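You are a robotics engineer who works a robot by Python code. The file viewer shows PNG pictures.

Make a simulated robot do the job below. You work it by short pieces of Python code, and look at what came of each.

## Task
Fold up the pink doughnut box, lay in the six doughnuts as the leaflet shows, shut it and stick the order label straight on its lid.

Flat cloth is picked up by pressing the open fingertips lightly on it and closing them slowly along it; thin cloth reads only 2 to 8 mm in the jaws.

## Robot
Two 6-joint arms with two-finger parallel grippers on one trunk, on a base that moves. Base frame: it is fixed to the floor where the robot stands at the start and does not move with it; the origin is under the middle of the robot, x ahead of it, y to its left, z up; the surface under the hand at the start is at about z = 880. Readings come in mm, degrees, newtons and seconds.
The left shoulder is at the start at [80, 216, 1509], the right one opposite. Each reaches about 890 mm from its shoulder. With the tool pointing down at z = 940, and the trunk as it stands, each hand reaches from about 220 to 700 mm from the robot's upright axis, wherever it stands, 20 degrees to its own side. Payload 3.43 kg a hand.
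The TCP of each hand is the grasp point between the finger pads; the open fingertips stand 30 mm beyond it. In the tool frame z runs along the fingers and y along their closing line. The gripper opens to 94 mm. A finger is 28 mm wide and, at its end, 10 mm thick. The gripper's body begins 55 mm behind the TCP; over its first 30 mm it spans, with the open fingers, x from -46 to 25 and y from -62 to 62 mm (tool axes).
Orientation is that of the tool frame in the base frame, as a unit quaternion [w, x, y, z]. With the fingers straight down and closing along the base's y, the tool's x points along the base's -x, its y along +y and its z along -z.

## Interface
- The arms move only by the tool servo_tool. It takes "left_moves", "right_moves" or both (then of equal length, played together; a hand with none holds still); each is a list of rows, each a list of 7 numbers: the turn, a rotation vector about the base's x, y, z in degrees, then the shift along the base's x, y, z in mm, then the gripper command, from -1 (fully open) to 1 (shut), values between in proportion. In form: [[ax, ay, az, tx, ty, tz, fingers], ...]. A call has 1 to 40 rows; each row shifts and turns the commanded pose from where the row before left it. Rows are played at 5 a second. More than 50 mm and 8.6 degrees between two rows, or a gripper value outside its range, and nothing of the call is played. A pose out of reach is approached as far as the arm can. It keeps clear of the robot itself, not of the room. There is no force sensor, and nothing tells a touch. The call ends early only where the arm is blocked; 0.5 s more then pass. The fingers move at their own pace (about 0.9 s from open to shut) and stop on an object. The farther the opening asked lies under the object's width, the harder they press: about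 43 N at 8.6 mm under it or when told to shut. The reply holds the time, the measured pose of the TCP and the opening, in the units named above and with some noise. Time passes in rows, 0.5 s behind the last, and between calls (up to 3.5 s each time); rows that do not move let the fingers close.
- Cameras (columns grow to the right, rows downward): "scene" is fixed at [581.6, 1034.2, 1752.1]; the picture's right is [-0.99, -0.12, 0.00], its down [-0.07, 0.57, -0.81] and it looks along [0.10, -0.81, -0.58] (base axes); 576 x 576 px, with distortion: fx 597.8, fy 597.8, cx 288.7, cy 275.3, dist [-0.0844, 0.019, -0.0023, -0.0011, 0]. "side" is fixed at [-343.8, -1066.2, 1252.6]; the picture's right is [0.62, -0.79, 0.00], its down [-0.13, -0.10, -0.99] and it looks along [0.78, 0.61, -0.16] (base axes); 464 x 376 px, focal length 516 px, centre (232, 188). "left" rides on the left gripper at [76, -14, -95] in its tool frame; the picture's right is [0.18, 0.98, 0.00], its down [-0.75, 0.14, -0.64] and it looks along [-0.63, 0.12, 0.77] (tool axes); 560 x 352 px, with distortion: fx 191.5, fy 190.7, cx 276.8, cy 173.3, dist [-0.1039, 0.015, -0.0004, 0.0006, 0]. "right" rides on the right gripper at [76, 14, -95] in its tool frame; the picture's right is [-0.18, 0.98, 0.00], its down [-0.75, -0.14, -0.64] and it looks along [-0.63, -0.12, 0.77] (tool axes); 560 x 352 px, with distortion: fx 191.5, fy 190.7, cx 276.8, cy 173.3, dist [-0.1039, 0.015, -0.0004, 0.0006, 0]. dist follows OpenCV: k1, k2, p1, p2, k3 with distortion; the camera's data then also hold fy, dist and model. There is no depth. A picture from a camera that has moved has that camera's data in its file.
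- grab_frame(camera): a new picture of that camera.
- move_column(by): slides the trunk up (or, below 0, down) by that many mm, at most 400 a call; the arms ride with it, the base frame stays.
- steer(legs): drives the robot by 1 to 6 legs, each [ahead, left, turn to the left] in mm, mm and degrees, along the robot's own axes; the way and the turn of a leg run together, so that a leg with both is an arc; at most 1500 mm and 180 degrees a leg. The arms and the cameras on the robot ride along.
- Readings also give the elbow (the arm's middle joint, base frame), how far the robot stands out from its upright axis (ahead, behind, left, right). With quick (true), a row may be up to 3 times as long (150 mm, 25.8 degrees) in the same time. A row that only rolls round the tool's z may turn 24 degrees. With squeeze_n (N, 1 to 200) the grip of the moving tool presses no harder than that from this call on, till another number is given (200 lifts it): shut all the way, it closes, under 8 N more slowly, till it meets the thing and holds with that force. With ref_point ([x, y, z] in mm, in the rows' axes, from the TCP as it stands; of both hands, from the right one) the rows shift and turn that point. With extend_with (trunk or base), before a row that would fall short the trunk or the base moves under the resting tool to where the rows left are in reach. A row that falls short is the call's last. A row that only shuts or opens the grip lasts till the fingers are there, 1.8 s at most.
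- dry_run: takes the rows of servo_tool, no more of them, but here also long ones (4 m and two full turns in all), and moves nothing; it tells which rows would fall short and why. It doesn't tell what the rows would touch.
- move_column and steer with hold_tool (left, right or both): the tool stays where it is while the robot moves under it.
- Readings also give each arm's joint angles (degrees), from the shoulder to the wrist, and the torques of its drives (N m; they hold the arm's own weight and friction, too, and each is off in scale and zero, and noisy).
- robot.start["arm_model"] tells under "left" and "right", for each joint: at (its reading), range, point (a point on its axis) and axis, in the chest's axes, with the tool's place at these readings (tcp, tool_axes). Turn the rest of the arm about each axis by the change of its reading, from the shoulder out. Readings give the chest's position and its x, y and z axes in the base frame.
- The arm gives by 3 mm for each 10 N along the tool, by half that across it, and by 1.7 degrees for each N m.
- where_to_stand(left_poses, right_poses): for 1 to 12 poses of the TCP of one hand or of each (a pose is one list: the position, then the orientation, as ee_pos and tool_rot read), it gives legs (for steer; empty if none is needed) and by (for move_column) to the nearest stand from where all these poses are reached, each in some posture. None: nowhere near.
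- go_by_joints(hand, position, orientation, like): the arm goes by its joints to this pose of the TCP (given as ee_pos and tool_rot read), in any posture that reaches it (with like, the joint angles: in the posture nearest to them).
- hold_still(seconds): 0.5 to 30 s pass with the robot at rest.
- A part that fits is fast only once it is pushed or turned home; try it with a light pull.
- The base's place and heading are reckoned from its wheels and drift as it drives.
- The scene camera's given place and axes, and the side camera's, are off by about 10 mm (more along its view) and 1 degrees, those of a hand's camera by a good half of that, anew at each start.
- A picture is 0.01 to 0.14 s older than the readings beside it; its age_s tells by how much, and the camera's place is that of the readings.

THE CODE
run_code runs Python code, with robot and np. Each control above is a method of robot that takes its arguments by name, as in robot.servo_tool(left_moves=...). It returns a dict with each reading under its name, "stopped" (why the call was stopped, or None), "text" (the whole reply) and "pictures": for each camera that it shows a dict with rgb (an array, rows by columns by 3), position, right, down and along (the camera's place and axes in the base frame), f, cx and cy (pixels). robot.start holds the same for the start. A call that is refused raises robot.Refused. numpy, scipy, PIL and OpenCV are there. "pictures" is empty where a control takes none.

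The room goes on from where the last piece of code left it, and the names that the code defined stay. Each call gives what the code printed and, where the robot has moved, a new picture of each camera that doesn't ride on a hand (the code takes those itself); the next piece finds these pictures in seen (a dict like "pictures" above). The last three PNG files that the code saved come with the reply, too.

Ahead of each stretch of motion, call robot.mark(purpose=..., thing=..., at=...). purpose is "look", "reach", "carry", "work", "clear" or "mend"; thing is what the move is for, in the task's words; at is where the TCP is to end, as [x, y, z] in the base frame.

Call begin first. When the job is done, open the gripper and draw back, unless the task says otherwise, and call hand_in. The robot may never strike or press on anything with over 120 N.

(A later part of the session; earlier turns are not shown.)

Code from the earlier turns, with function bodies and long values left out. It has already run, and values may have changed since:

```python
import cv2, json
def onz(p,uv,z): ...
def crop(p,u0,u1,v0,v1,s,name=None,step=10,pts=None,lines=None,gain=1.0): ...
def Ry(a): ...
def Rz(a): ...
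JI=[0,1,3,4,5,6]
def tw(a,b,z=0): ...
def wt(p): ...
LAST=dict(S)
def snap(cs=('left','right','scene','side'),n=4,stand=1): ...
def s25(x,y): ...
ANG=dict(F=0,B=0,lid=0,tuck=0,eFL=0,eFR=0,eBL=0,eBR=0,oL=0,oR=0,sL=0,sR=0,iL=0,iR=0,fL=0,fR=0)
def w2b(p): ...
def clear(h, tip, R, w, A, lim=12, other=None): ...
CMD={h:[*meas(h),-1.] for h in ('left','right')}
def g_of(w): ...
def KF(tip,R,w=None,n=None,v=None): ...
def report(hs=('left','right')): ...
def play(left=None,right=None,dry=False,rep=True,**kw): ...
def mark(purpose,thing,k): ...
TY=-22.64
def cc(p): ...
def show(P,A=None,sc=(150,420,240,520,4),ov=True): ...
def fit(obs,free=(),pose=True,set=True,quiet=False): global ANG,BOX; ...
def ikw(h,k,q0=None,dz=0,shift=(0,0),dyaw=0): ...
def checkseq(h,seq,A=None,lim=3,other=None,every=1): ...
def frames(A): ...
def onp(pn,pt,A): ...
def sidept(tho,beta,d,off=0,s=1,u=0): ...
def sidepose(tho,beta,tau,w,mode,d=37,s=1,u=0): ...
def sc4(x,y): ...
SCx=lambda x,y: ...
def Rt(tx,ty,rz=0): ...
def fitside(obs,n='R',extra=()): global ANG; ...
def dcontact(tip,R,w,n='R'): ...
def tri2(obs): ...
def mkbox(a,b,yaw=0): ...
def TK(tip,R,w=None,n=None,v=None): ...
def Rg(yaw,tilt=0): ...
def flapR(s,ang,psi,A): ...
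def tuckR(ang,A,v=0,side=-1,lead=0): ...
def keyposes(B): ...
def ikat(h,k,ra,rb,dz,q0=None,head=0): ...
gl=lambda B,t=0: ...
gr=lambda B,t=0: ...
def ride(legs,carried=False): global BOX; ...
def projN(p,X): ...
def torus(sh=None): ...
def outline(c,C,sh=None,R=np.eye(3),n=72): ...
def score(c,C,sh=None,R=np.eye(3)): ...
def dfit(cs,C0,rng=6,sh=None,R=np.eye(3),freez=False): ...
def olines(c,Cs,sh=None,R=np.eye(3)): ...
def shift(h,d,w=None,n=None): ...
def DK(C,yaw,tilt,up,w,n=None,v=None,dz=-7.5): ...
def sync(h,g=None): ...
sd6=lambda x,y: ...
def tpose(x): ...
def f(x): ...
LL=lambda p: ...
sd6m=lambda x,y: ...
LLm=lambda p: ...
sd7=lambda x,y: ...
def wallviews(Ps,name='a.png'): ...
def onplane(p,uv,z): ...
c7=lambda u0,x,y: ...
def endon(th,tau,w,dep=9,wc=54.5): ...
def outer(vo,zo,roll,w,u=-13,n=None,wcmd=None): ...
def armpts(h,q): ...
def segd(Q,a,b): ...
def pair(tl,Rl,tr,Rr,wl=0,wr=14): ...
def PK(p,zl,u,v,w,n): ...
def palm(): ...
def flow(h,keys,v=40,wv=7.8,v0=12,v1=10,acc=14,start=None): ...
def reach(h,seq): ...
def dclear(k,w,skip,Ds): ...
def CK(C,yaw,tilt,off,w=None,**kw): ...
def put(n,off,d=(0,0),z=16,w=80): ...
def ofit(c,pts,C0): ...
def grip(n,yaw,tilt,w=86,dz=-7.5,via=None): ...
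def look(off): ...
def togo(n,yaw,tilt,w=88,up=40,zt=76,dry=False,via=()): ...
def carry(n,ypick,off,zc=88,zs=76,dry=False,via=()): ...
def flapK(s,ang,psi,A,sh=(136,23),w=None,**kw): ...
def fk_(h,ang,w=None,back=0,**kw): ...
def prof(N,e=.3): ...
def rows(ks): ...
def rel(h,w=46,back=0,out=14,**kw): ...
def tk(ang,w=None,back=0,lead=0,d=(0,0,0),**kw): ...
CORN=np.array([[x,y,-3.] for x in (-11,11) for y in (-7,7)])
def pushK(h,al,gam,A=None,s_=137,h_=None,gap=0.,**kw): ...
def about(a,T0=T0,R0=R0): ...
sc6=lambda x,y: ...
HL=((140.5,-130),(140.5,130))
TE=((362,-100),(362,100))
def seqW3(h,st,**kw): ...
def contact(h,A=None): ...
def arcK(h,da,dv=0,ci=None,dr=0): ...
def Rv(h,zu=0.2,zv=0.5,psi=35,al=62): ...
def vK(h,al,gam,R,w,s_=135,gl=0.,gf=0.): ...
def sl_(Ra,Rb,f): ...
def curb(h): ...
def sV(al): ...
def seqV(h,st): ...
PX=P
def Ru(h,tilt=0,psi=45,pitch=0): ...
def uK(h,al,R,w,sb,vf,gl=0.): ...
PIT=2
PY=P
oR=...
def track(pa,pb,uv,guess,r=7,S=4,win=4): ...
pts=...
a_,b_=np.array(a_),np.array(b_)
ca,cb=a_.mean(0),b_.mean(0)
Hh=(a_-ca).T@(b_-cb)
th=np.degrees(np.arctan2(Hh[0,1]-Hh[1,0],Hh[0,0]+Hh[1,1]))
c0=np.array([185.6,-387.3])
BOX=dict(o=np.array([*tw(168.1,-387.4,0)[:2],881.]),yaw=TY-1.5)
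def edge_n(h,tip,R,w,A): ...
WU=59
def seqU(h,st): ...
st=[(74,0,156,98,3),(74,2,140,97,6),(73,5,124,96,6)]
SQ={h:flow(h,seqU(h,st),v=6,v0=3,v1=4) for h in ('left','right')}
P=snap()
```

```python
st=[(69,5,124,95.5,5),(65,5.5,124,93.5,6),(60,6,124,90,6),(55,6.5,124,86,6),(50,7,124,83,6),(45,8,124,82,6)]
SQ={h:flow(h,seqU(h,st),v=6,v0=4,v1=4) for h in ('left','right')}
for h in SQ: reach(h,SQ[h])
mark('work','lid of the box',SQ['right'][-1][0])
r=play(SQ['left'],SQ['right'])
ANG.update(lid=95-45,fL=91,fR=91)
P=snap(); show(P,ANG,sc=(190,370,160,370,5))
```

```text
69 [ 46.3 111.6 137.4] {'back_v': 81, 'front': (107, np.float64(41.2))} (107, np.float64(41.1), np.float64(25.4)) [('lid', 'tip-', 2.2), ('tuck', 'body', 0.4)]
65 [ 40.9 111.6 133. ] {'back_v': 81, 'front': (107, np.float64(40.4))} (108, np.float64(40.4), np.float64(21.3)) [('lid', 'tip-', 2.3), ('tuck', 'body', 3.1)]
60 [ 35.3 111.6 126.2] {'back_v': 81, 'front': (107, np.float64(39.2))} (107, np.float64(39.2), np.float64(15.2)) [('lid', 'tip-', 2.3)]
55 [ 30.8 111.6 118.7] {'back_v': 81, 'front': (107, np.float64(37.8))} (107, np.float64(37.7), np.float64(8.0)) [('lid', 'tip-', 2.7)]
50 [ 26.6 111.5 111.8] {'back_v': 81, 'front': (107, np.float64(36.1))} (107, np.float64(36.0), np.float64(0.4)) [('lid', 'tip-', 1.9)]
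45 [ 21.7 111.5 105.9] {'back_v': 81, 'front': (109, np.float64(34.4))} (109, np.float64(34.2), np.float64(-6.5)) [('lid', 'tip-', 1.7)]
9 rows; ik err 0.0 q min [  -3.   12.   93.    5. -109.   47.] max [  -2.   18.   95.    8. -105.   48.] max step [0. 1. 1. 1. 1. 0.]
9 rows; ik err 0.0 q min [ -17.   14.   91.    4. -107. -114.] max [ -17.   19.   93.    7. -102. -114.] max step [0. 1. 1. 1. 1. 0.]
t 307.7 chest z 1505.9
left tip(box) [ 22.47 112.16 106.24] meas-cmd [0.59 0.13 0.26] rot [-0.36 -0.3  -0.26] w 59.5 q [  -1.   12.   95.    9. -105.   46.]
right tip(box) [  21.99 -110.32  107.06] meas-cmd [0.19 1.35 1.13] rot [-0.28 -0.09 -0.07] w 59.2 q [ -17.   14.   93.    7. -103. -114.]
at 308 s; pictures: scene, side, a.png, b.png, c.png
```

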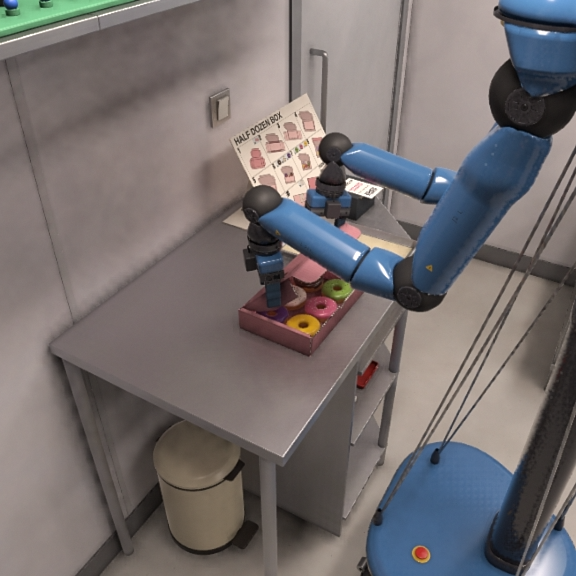

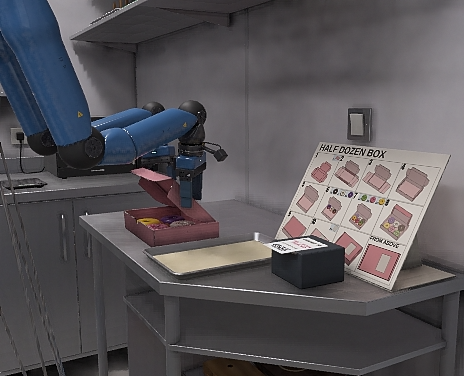

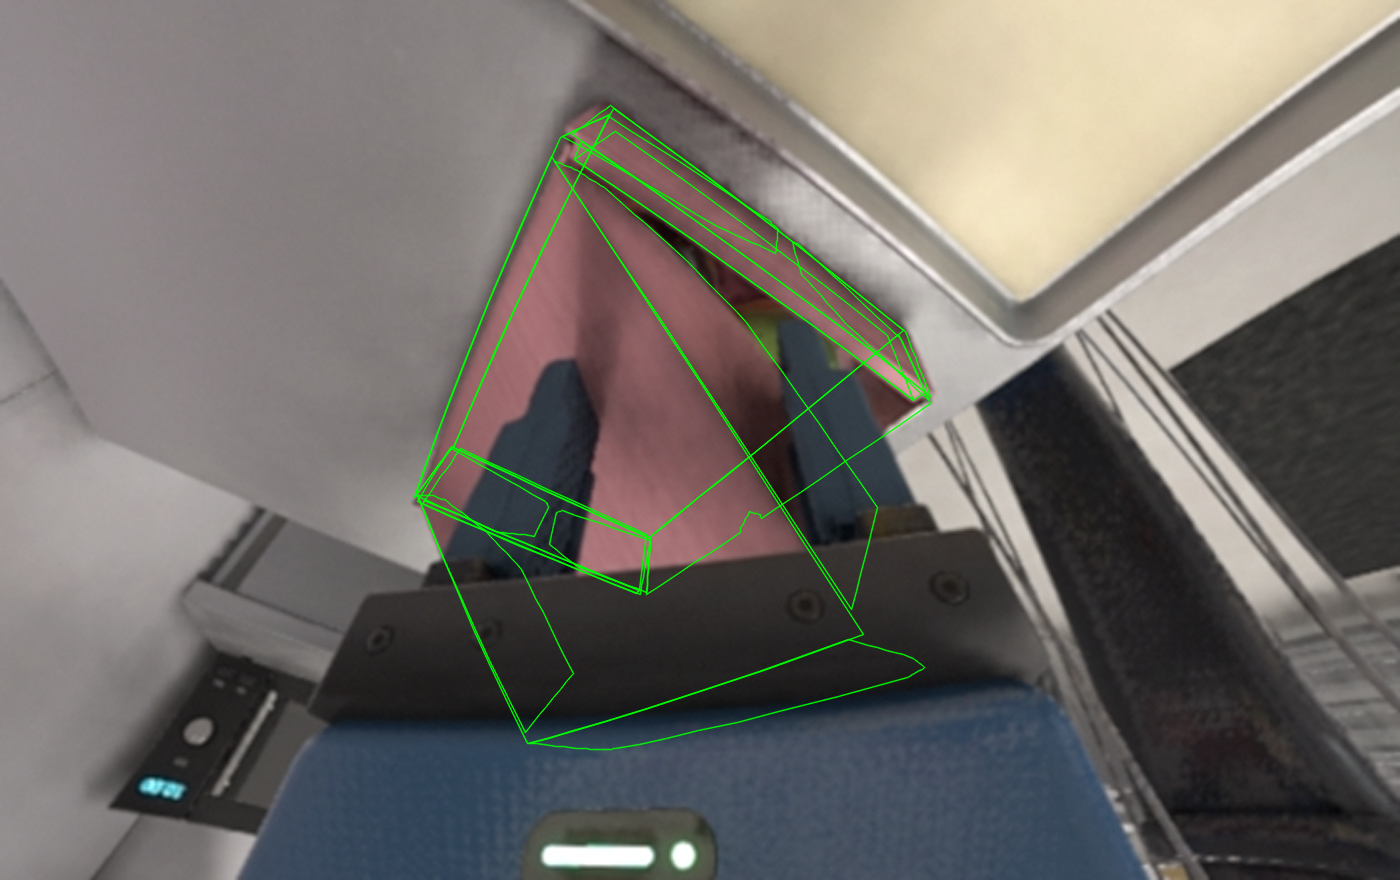

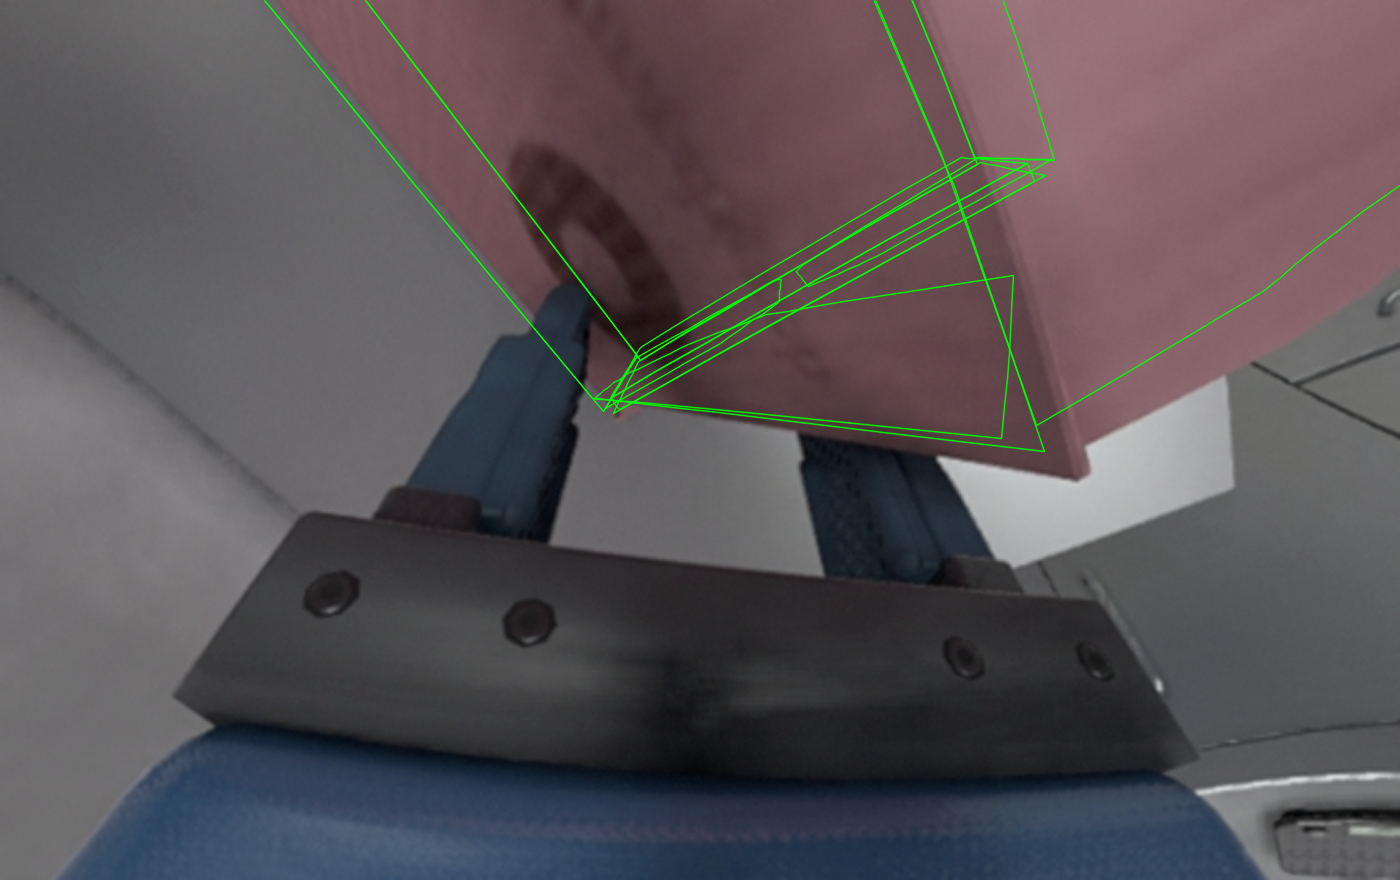

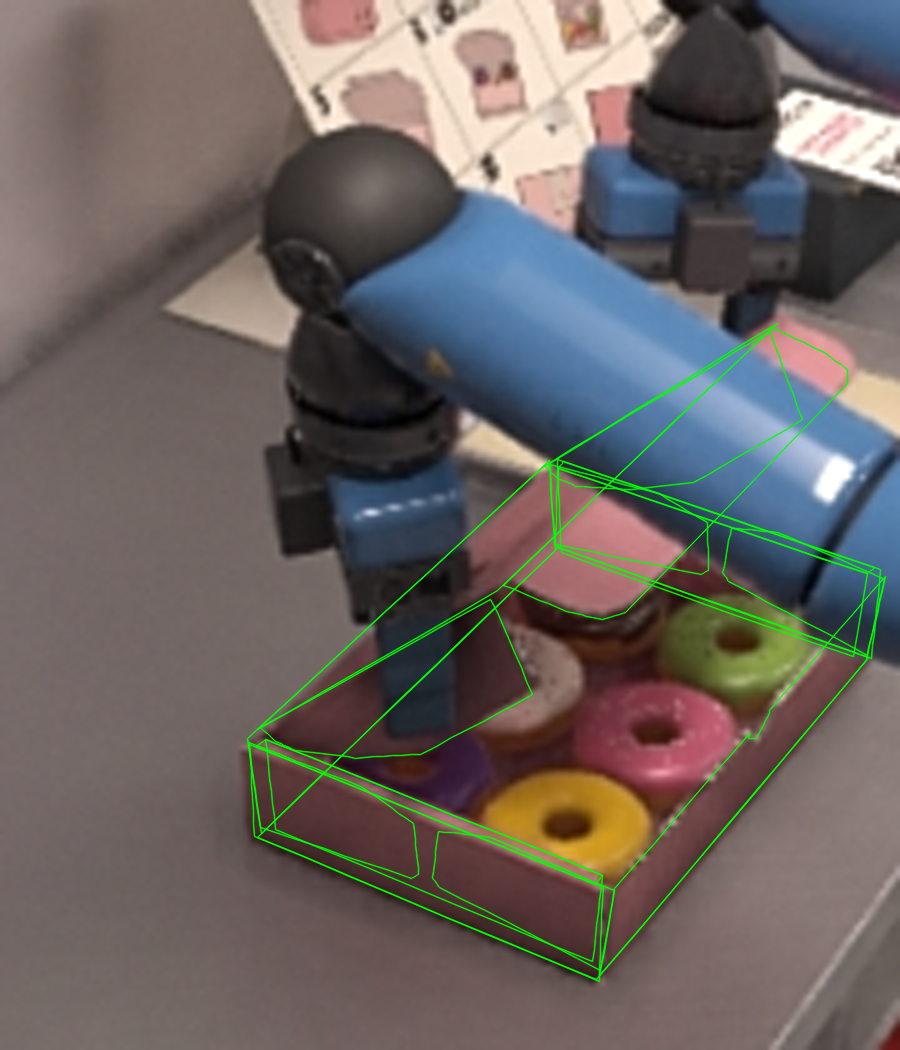

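```python
RT=Ry(-25)@np.c_[[0,-1,0],[-1,0,0],[0,0,-1.]]; print(RT.round(2),np.linalg.det(RT))
LL=174.5
def tK(al,tau,h_,v=-40,gap=0.,R=None):
    R=RT if R is None else R
    A=dict(ANG); A.update(lid=180-al-A['B'],tuck=tau); F=frames(A)['tuck']
    p0=onp('lid',(140.5+LL,v),A); d=F[:3,0]; no=-F[:3,2]
    C=CORN@R.T; c=C[(C@no).argmin()]*[1,0,1]
    tip=p0+h_*d+(3.6+gap)*no-c
    return KF(tip,R,0),tip,A
kl=seqU('left',[(39,8.5,124,82,6),(33,9,124.5,82,6),(27,6,141,80,6)])
kr=seqU('right',[(39,8.5,124.5,82,6),(33,9,125,82,6),(28,9,130,82,6)])
ks,tps,A27=tK(27,52,32,gap=12); print(tps)
t0=w2b(kr[-1]['T']+30*kr[-1]['R'][:,2]); R0=Ru('right',9,45,PIT)
k1=KF(t0+[-4,-10,42],R0,59); k1['r']=25
k2=KF([-62,-82,166],sl_(R0,RT,.6),10); k2['r']=30
sA=flow('right',kr,v=6,v0=4,v1=4)
sB=flow('right',[k1,k2,ks],v=26,v0=10,v1=8,acc=10,start=sA[-1])
sL=flow('left',kl,v=6,v0=4,v1=4)
print(len(sL),len(sA),len(sB)); reach('left',sL); reach('right',sA+sB)
A27.update(fL=86,fR=86)
tl=w2b(sL[-1][0]+30*sL[-1][1][:,2]); Rl=Rz(-BOX['yaw'])@sL[-1][1]
checkseq('right',sB,A27,lim=8,other=('left',tl,Rl,59))
for al,tau,h_ in ((27,52,32),(27,75,32),(27,97,32),(20,97,32),(15,95,30),(11,90,20)):
    k,tip,A=tK(al,tau,h_); tt=onp('tuck',(362,0),A)
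    print(al,tau,tip.round(1),'tucktip',tt.round(1),ikw('right',k,LAST['right_joint angles'])[0][JI].round(),clear('right',tip,RT,0,A,lim=8,other=('left',tl,Rl,59)))
print(pair(tl,Rl,tps,RT,0,14))
```

```text
[[ 0.   -0.91  0.42]
 [-1.    0.    0.  ]
 [ 0.   -0.42 -0.91]] 1.0000000000000002
39 [ 15.7 111.5  99.6] {'back_v': 82, 'front': (112, np.float64(31.7))} (112, np.float64(31.5), np.float64(-14.6)) [('lid', 'tip-', 1.7)]
33 [ 10.4 112.   92.6] {'back_v': 82, 'front': (116, np.float64(28.7))} (116, np.float64(28.5), np.float64(-24.2)) [('lid', 'tip-', 1.9)]
27 [  7.5 128.6  86. ] {'back_v': 98, 'front': (118, np.float64(22.9))} (118, np.float64(22.8), np.float64(-39.6)) [('lid', 'tip-', 2.2)]
[-104.03  -40.    127.36]
6 5 10
6 rows; ik err 0.0 q min [  -2.   10.   95.    6. -105.   45.] max [  -1.   12.   95.    9. -103.   47.] max step [0. 1. 0. 1. 1. 0.]
15 rows; ik err 0.0 q min [ -50.   -5.   93.  -19. -106. -115.] max [-16.  13. 120.   8. -95. -43.] max step [ 6.  3.  6.  5.  3. 11.]
27 52 [-99.  -40.  116.5] tucktip [-106.     0.   111.7] [-49.  -5. 114. -19. -92. -43.] [('tuck', 'tip+', 1.4), ('tuck', 'tip-', 1.4)]
27 75 [-92.5 -40.  105.4] tucktip [-94.6   0.   96.3] [-48.  -4. 111. -19. -90. -43.] [('tuck', 'tip+', 4.6), ('tuck', 'tip-', 1.3)]
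27 97 [-82.8 -40.   97.9] tucktip [-78.9   0.   86.9] [-47.  -4. 109. -18. -89. -44.] [('tuck', 'tip+', 7.5), ('tuck', 'tip-', 0.6)]
20 97 [-87.6 -40.   76.8] tucktip [-81.7   0.   65.8] [-47.  -5. 106. -19. -85. -42.] [('tuck', 'tip-', 0.4)]
15 95 [-90.3 -40.   63.8] tucktip [-83.8   0.   50.8] [-48.  -5. 104. -19. -83. -41.] [('tuck', 'tip-', 1.3)]
11 90 [-91.6 -40.   61.9] tucktip [-87.4   0.   39.2] [-48.  -5. 104. -19. -83. -41.] [('F', 'tip+', 7.8), ('tuck', 'tip-', 1.3)]
('body', np.float64(64.1), 141, 103, 105, 0.0, array([  -1.,   10.,   95.,    6., -103.,   45.]))
at 308 s; pictures: none, as the robot has not moved
```

```python
mark('work','lid of the box',sA[-1][0])
r=play(sL,sA,rep=False)
mark('reach','tuck flap of the lid',sB[-1][0])
if not r.get('stopped'): r=play(None,sB)
ANG.update(lid=95-27,fL=86,fR=86,tuck=52)
P=snap(); show(P,ANG,sc=(210,390,190,370,6))
```

```text
t 311.8 chest z 1506.4
left tip(box) [  6.61 128.56  87.37] meas-cmd [-0.91 -0.32  1.33] rot [-0.74 -0.07 -0.27] w 59.1 q [  -0.   10.   95.    7. -103.   44.]
right tip(box) [-103.71  -39.79  129.48] meas-cmd [0.35 0.23 2.13] rot [ 0.01  0.05 -0.11] w 0.2 q [-50.  -5. 116. -20. -95. -43.]
at 312 s; pictures: scene, side, a.png, b.png, c.png
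```

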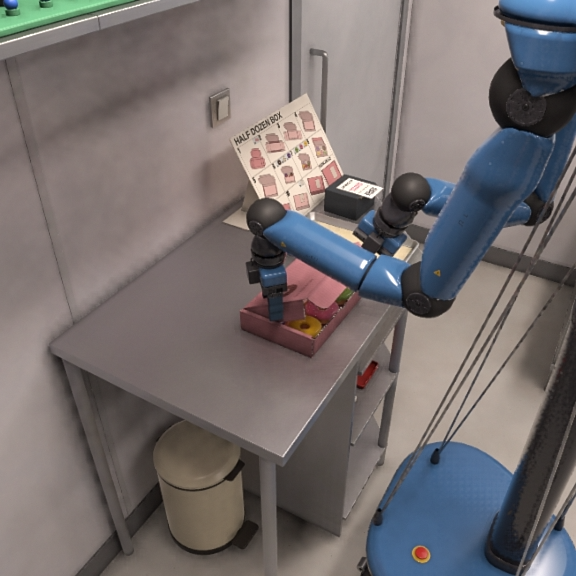

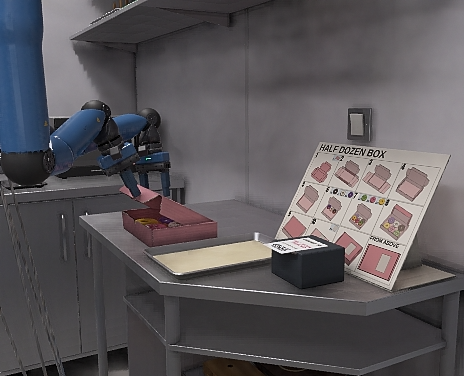

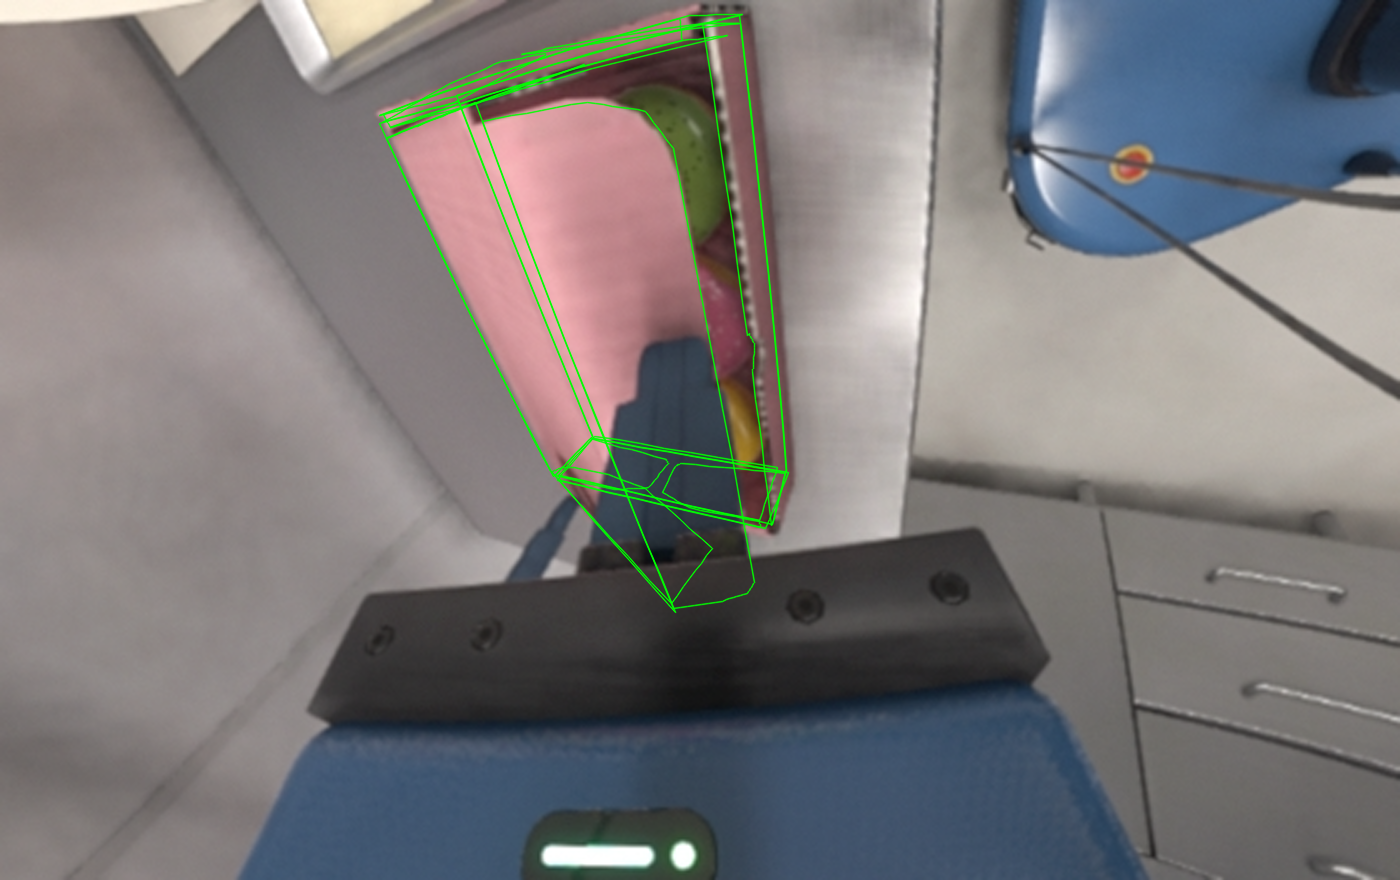

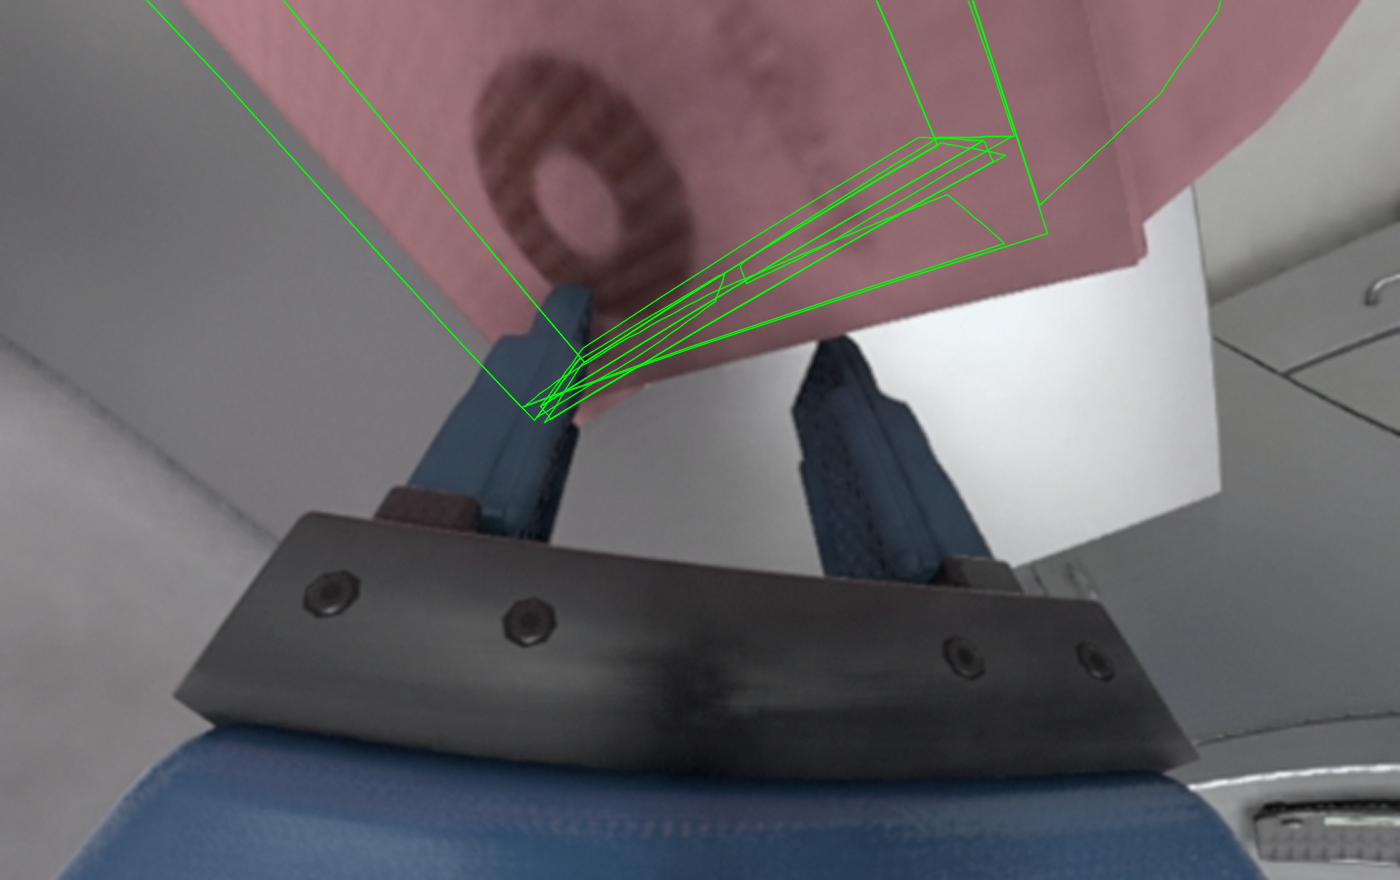

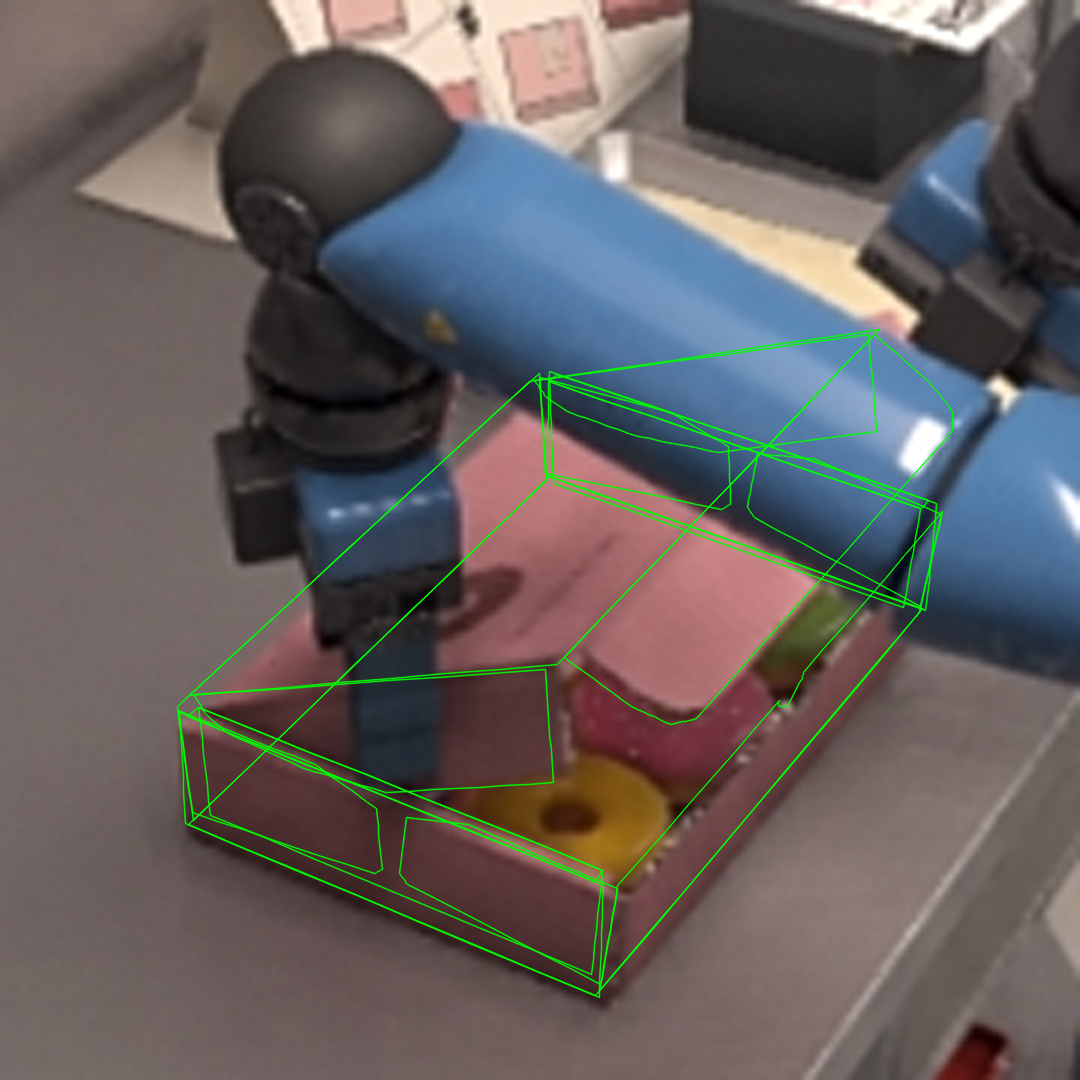

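```python
crop(P['right'],140,330,0,130,7,'a.png',step=10,gain=1.3)
crop(P['right'],200,330,120,230,8,'b.png',step=10,gain=1.3)
crop(P['side'],110,230,160,255,9,'c.png',step=10,gain=1.3)
```

```text
at 312 s; pictures: a.png, b.png, c.png
```

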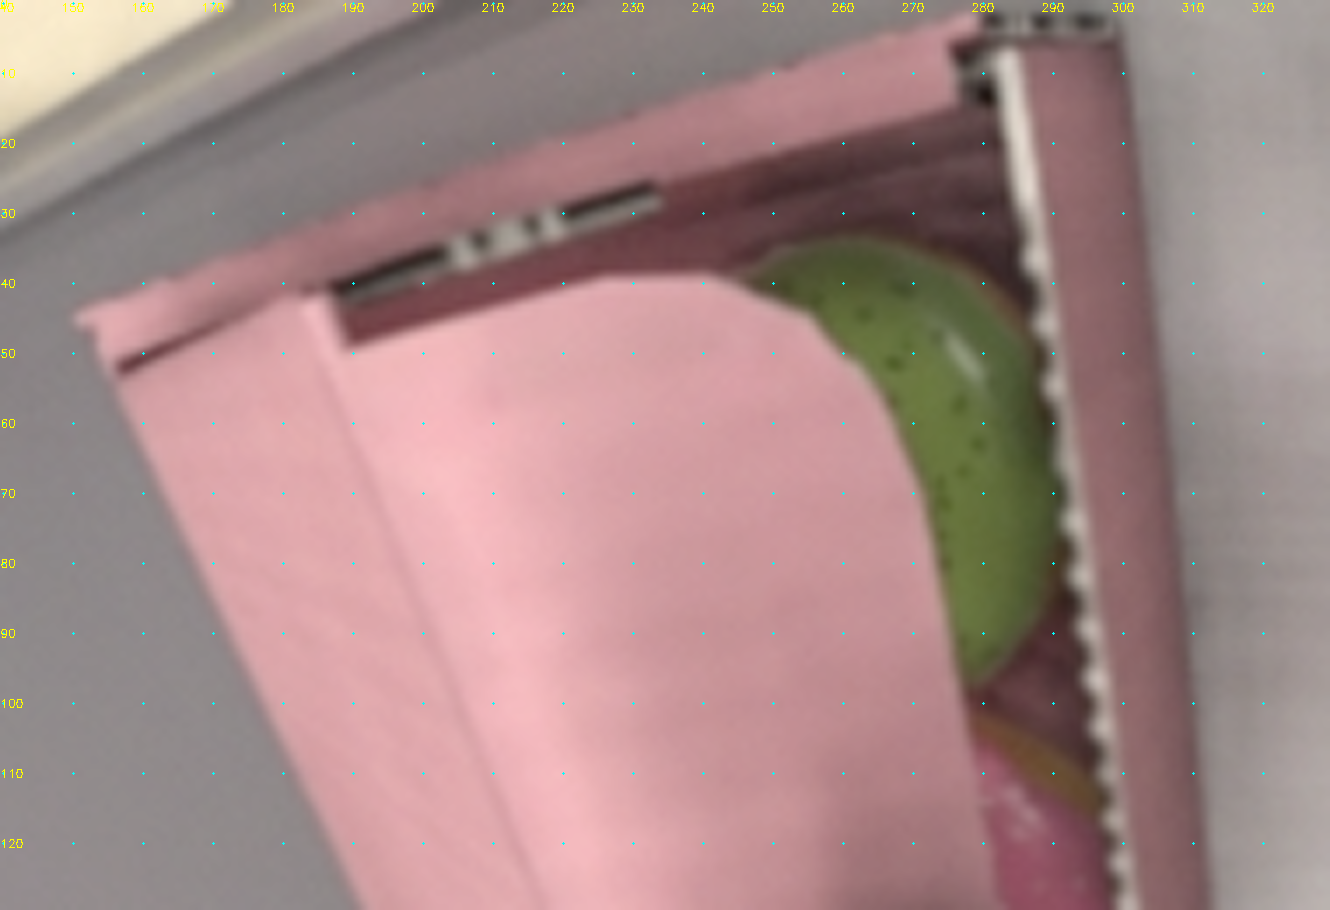

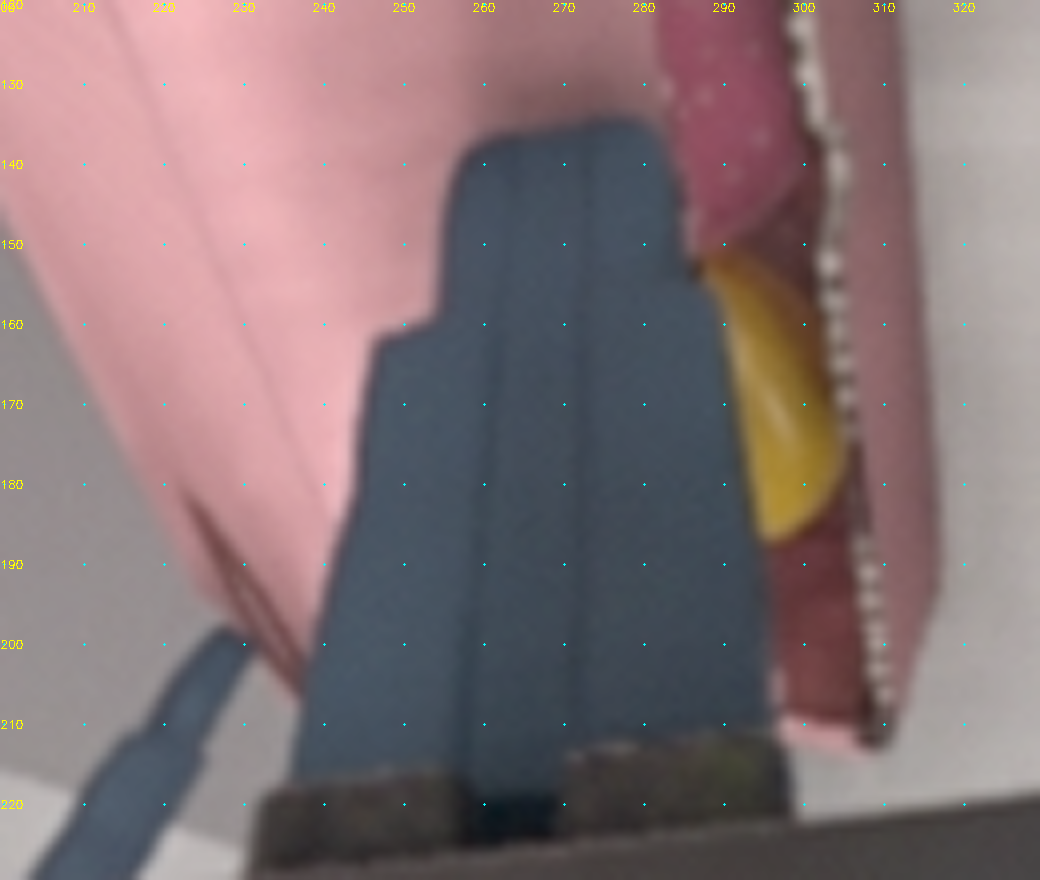

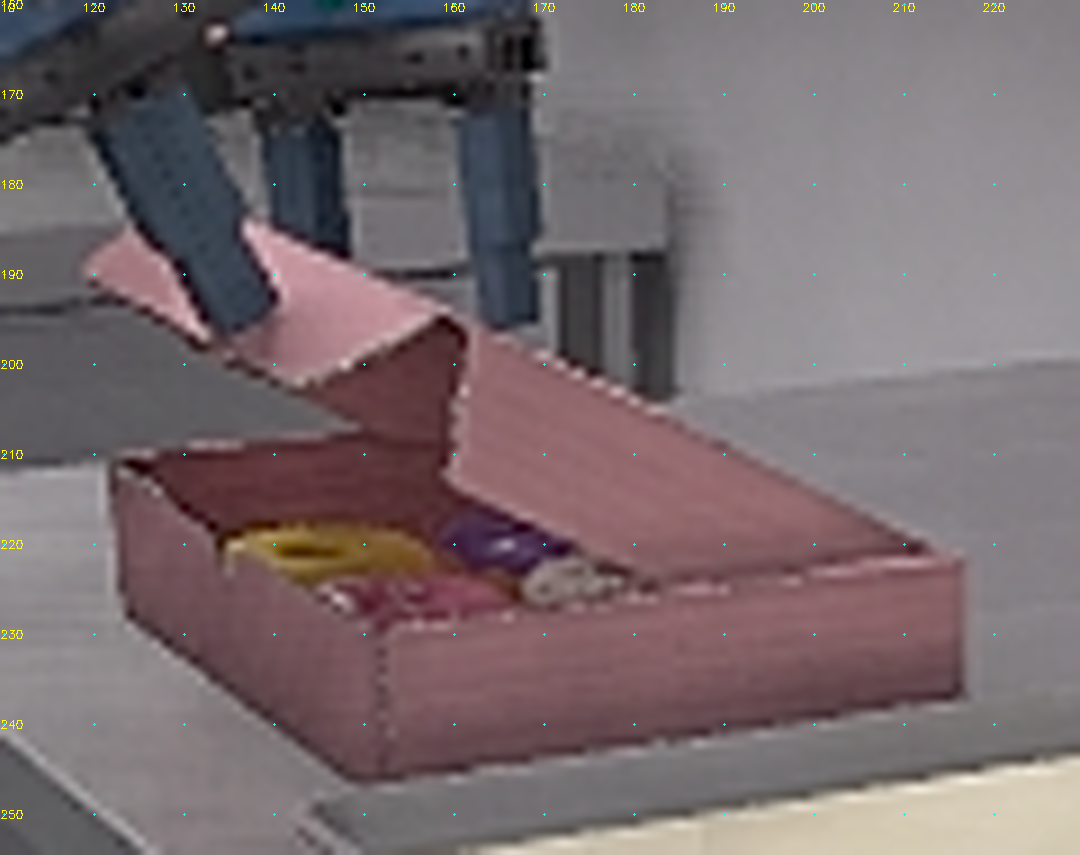

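```python
L,Rr=P['left'],P['right']
FT=((-140.5,-130),(-140.5,130)); FB=((-88,-130,-1),(-88,130,-1)); TC_=((315,-120),(315,120))
oR=[(Rr,'F',FT,p) for p in ((284.5,10),(291,62),(298,110),(304,160),(310,208))]+[(Rr,'base',FB,p) for p in ((299.5,10),(305,62),(311,115),(317,185))]+\
[(Rr,'B',HL,p) for p in ((158,58),(189,125),(216,175))]+[(Rr,'lid',TC_,p) for p in ((186,55),(200,88),(216,125),(239,180))]+[(Rr,'lid',(315,-124.5),(185,42))]+\
[(Rr,'tuck',TE,p) for p in ((273,80),(281,125))]+[(Rr,'sR',((-85,-189),(85,-189)),p) for p in ((200,31.5),(265,11))]+[(Rr,'sL',((-85,189),(85,189)),(303,211))]
oL=[(L,'lid',(315,124.5),s25(1142,260)),(L,'lid',TC_,s25(1088,20)),(L,'lid',((143,124.5),(314,124.5)),s25(700,372)),(L,'B',HL,s25(200,20)),(L,'B',HL,s25(480,325))]
fit(oR,('lid','tuck','F'),set=False); fit(oL,('lid',),set=False)
B_,A_=fit(oR+oL,('lid','tuck','F'),set=True)
show(P,ANG,sc=(210,390,190,370,6)); report()
for h,w in (('left',59),('right',0)):
    t,R=curb(h); print(h,t,clear(h,t,R,w,ANG,lim=15))
```

```text
box table frame [ 163.97 -385.39] -1.36 {'lid': 65.7, 'tuck': 57.9, 'F': 84.9} sd [   0.8    0.7    0.3    0.3 1000.     1.1]
  res [-0.5  0.3 -0.1  0.3 -0.   0.7  0.8  0.  -0.2 -0.4  0.3 -1.2  2.   1.3  0.4  0.2 -1.5 -0.4 -1.6 -0.8  1.6  2.8 -1.2]
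box table frame [ 158.78 -381.16] -0.92 {'lid': 65.9} sd [0.9 1.8 0.5 1.3]
  res [-0.1  0.   0.5  0.  -0.  -1.4]
box table frame [ 159.55 -382.95] -0.6 {'lid': 64.8, 'tuck': 58.8, 'F': 89.0} sd [   0.8    0.6    0.3    0.3 1000.     1.2]
  res [-1.5 -0.2 -0.1  0.9  1.2  2.7  3.3  2.9  3.   0.6  1.7  0.4  0.9  0.4 -0.2  0.3 -2.   2.7 -1.   0.2  3.5  4.1 -0.7 -0.6 -0.6 -0.2  1.  -0.7 -1.7]
left tip(box) [ 17.22 124.08  87.37] meas-cmd [-0.91 -0.31  1.33] rot [-0.74 -0.06 -0.27] w 59.1 q [  -0.   10.   95.    7. -103.   44.]
right tip(box) [-95.72 -42.52 129.48] meas-cmd [0.36 0.22 2.13] rot [ 0.01  0.05 -0.11] w 0.2 q [-50.  -5. 116. -20. -95. -43.]
left [ 18.12 124.78  86.  ] [('lid', 'fing+', 14.6), ('lid', 'tip-', 0.8), ('fL', 'tip+', 12.9), ('fL', 'fing+', 14.0), ('fL', 'tip-', 13.0)]
right [-96.05 -42.72 127.36] [('tuck', 'tip+', 6.8), ('tuck', 'tip-', 6.1)]
at 312 s; pictures: a.png, b.png, c.png
```

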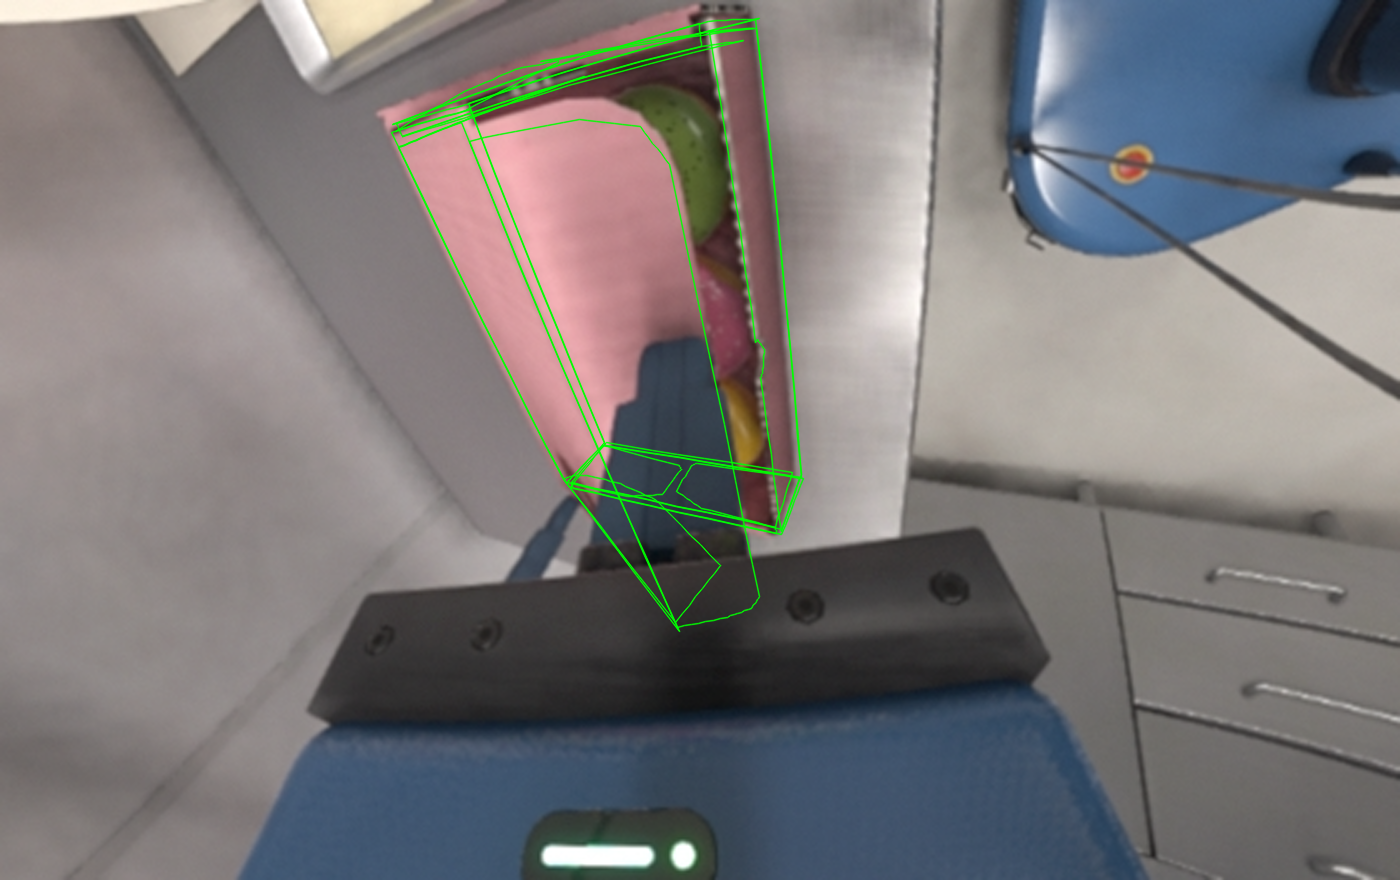

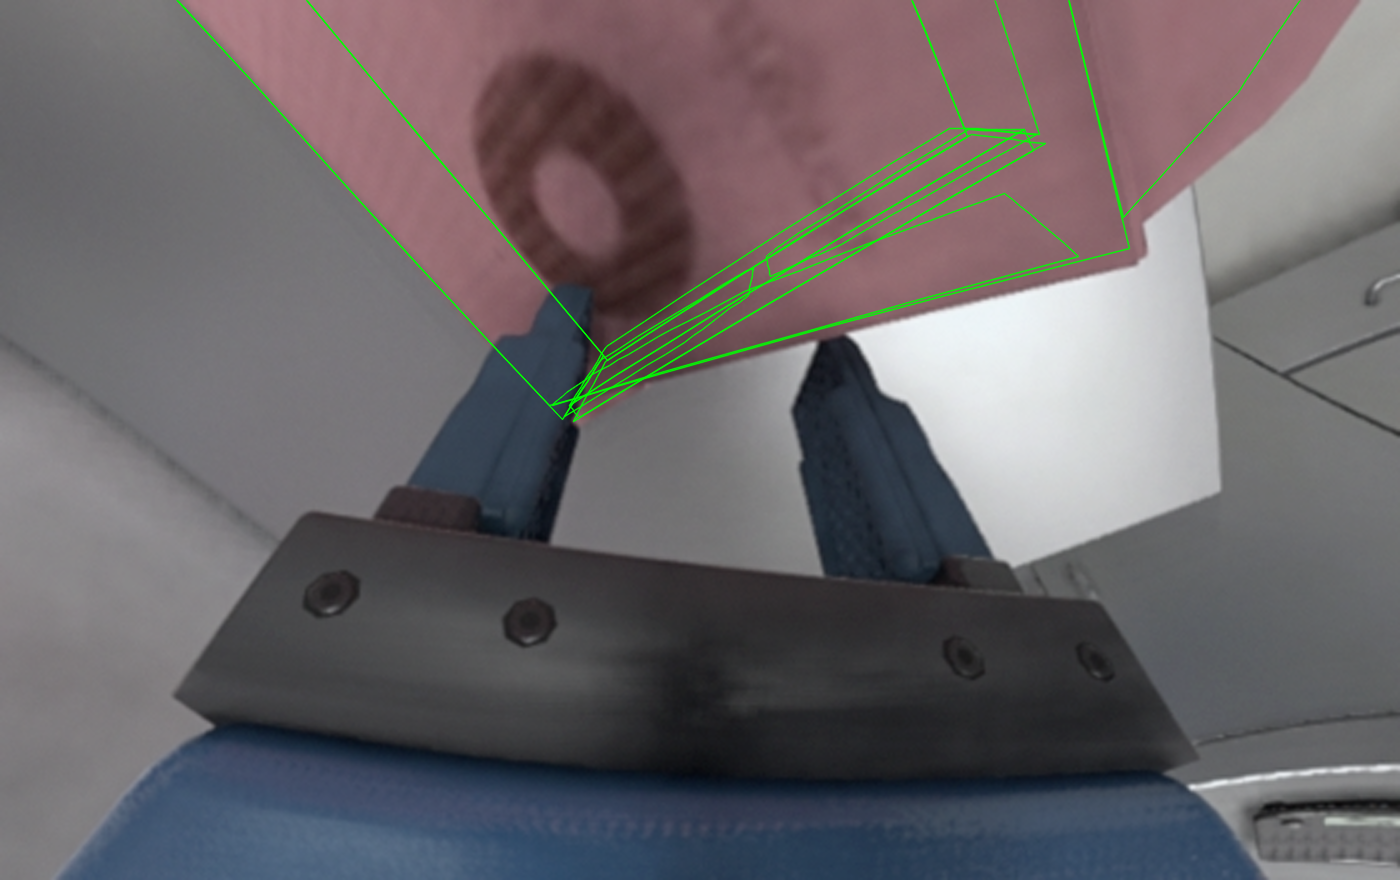

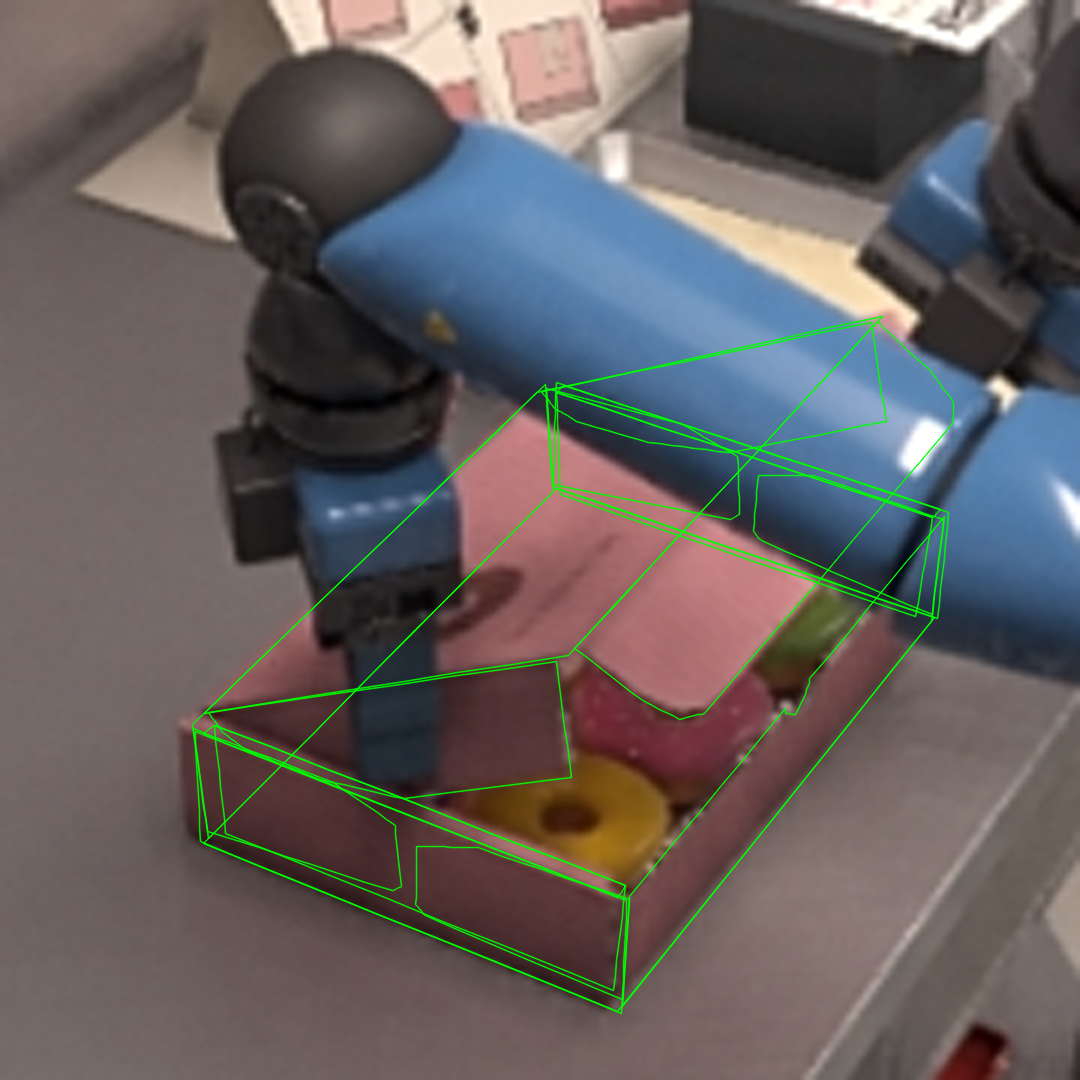

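```python
ANG.update(tuck=54,F=85)
fit(oR,('lid','F'),set=True,quiet=True); ANG['tuck']=54; al0=95-ANG['lid']; print(al0)
HG=onp('B',(140.5,0),ANG)
def leftArc(al,al_from,dv=0,ds=0,dn=0):
    t,R=curb('left'); w=(1-CMD['left'][2])*47
    Cb=np.array([[x,-w/2-y,-3] for x in (-11,11) for y in (3,7)])@R.T; a=np.radians(al_from); nl=np.array([np.sin(a),0,np.cos(a)])
    b=Cb[(Cb@nl).argmin()]; p=t+b-HG; q=Ry(-(al_from-al))@p; a=np.radians(al)
    q=q+ds*np.array([-np.cos(a),0,np.sin(a)])+dn*np.array([np.sin(a),0,np.cos(a)])
    return KF(t+q-p+[0,dv,0],R,None),t+q-p
kr=[]
for al,tau,h_,gap in ((al0,54,33,0),(al0,66,33,0),(al0,80,33,0),(al0-1,92,33,0)):
    k,tip,A=tK(al,tau,h_,v=-42,gap=gap); k['T']=k['T']-[0,0,1.]; k['r']=4; kr.append(k); print(al,tau,tip.round(1))
s1=flow('right',kr,v=5,v0=4,v1=5)
N=6; als=al0-1+(19-al0+1)*prof(N,.2)
s2=[]
for i,al in enumerate(als):
    k,tip,A=tK(al,np.interp(i,[-1,2],[92,98]),32,v=-42); k['T']=k['T']-[0,0,1.]; s2.append(k)
print(tip,onp('tuck',(362,0),A))
sR=s1+rows(s2); g=CMD['left'][2]
sL=[tuple(CMD['left'])]*len(s1)+[(k['T'],k['R'],g) for k in [leftArc(al,al0,dv=4*(i+1)/N)[0] for i,al in enumerate(als)]]
print(len(sR)); checkseq('left',sL[-1:],A,lim=8)
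mark('work','tuck flap of the lid',sR[-1][0])
r=play(sL,sR)
ANG.update(lid=95-19,tuck=98)
P=snap(); show(P,ANG,sc=(210,390,190,370,6))
```

```text
box table frame [ 163.97 -385.39] -1.37 {'lid': 65.8, 'F': 84.9} sd [0.8 0.7 0.3 0.3 1.1]
29.240903443010808
29.240903443010808 54 [-84.  -42.  128.1]
29.240903443010808 66 [-93.8 -42.  115.9]
29.240903443010808 80 [-88.9 -42.  109.5]
28.240903443010808 92 [-84.5 -42.  102.1]
[-87.59 -42.    73.61] [-81.09   0.    62.57]
15
0 [('lid', 'tip-', 0.5), ('fL', 'tip-', 5.1)]
t 315.2 chest z 1505.7
left tip(box) [  4.7  130.71  74.35] meas-cmd [-1.2  -0.46  0.56] rot [-0.31  0.15 -0.23] w 59.0 q [   0.    9.   94.    7. -101.   44.]
right tip(box) [-87.68 -41.05  74.51] meas-cmd [-0.05  0.97  1.92] rot [-0.02  0.07 -0.02] w 0.2 q [-48.  -5. 107. -19. -85. -41.]
at 315 s; pictures: scene, side, a.png, b.png, c.png
```

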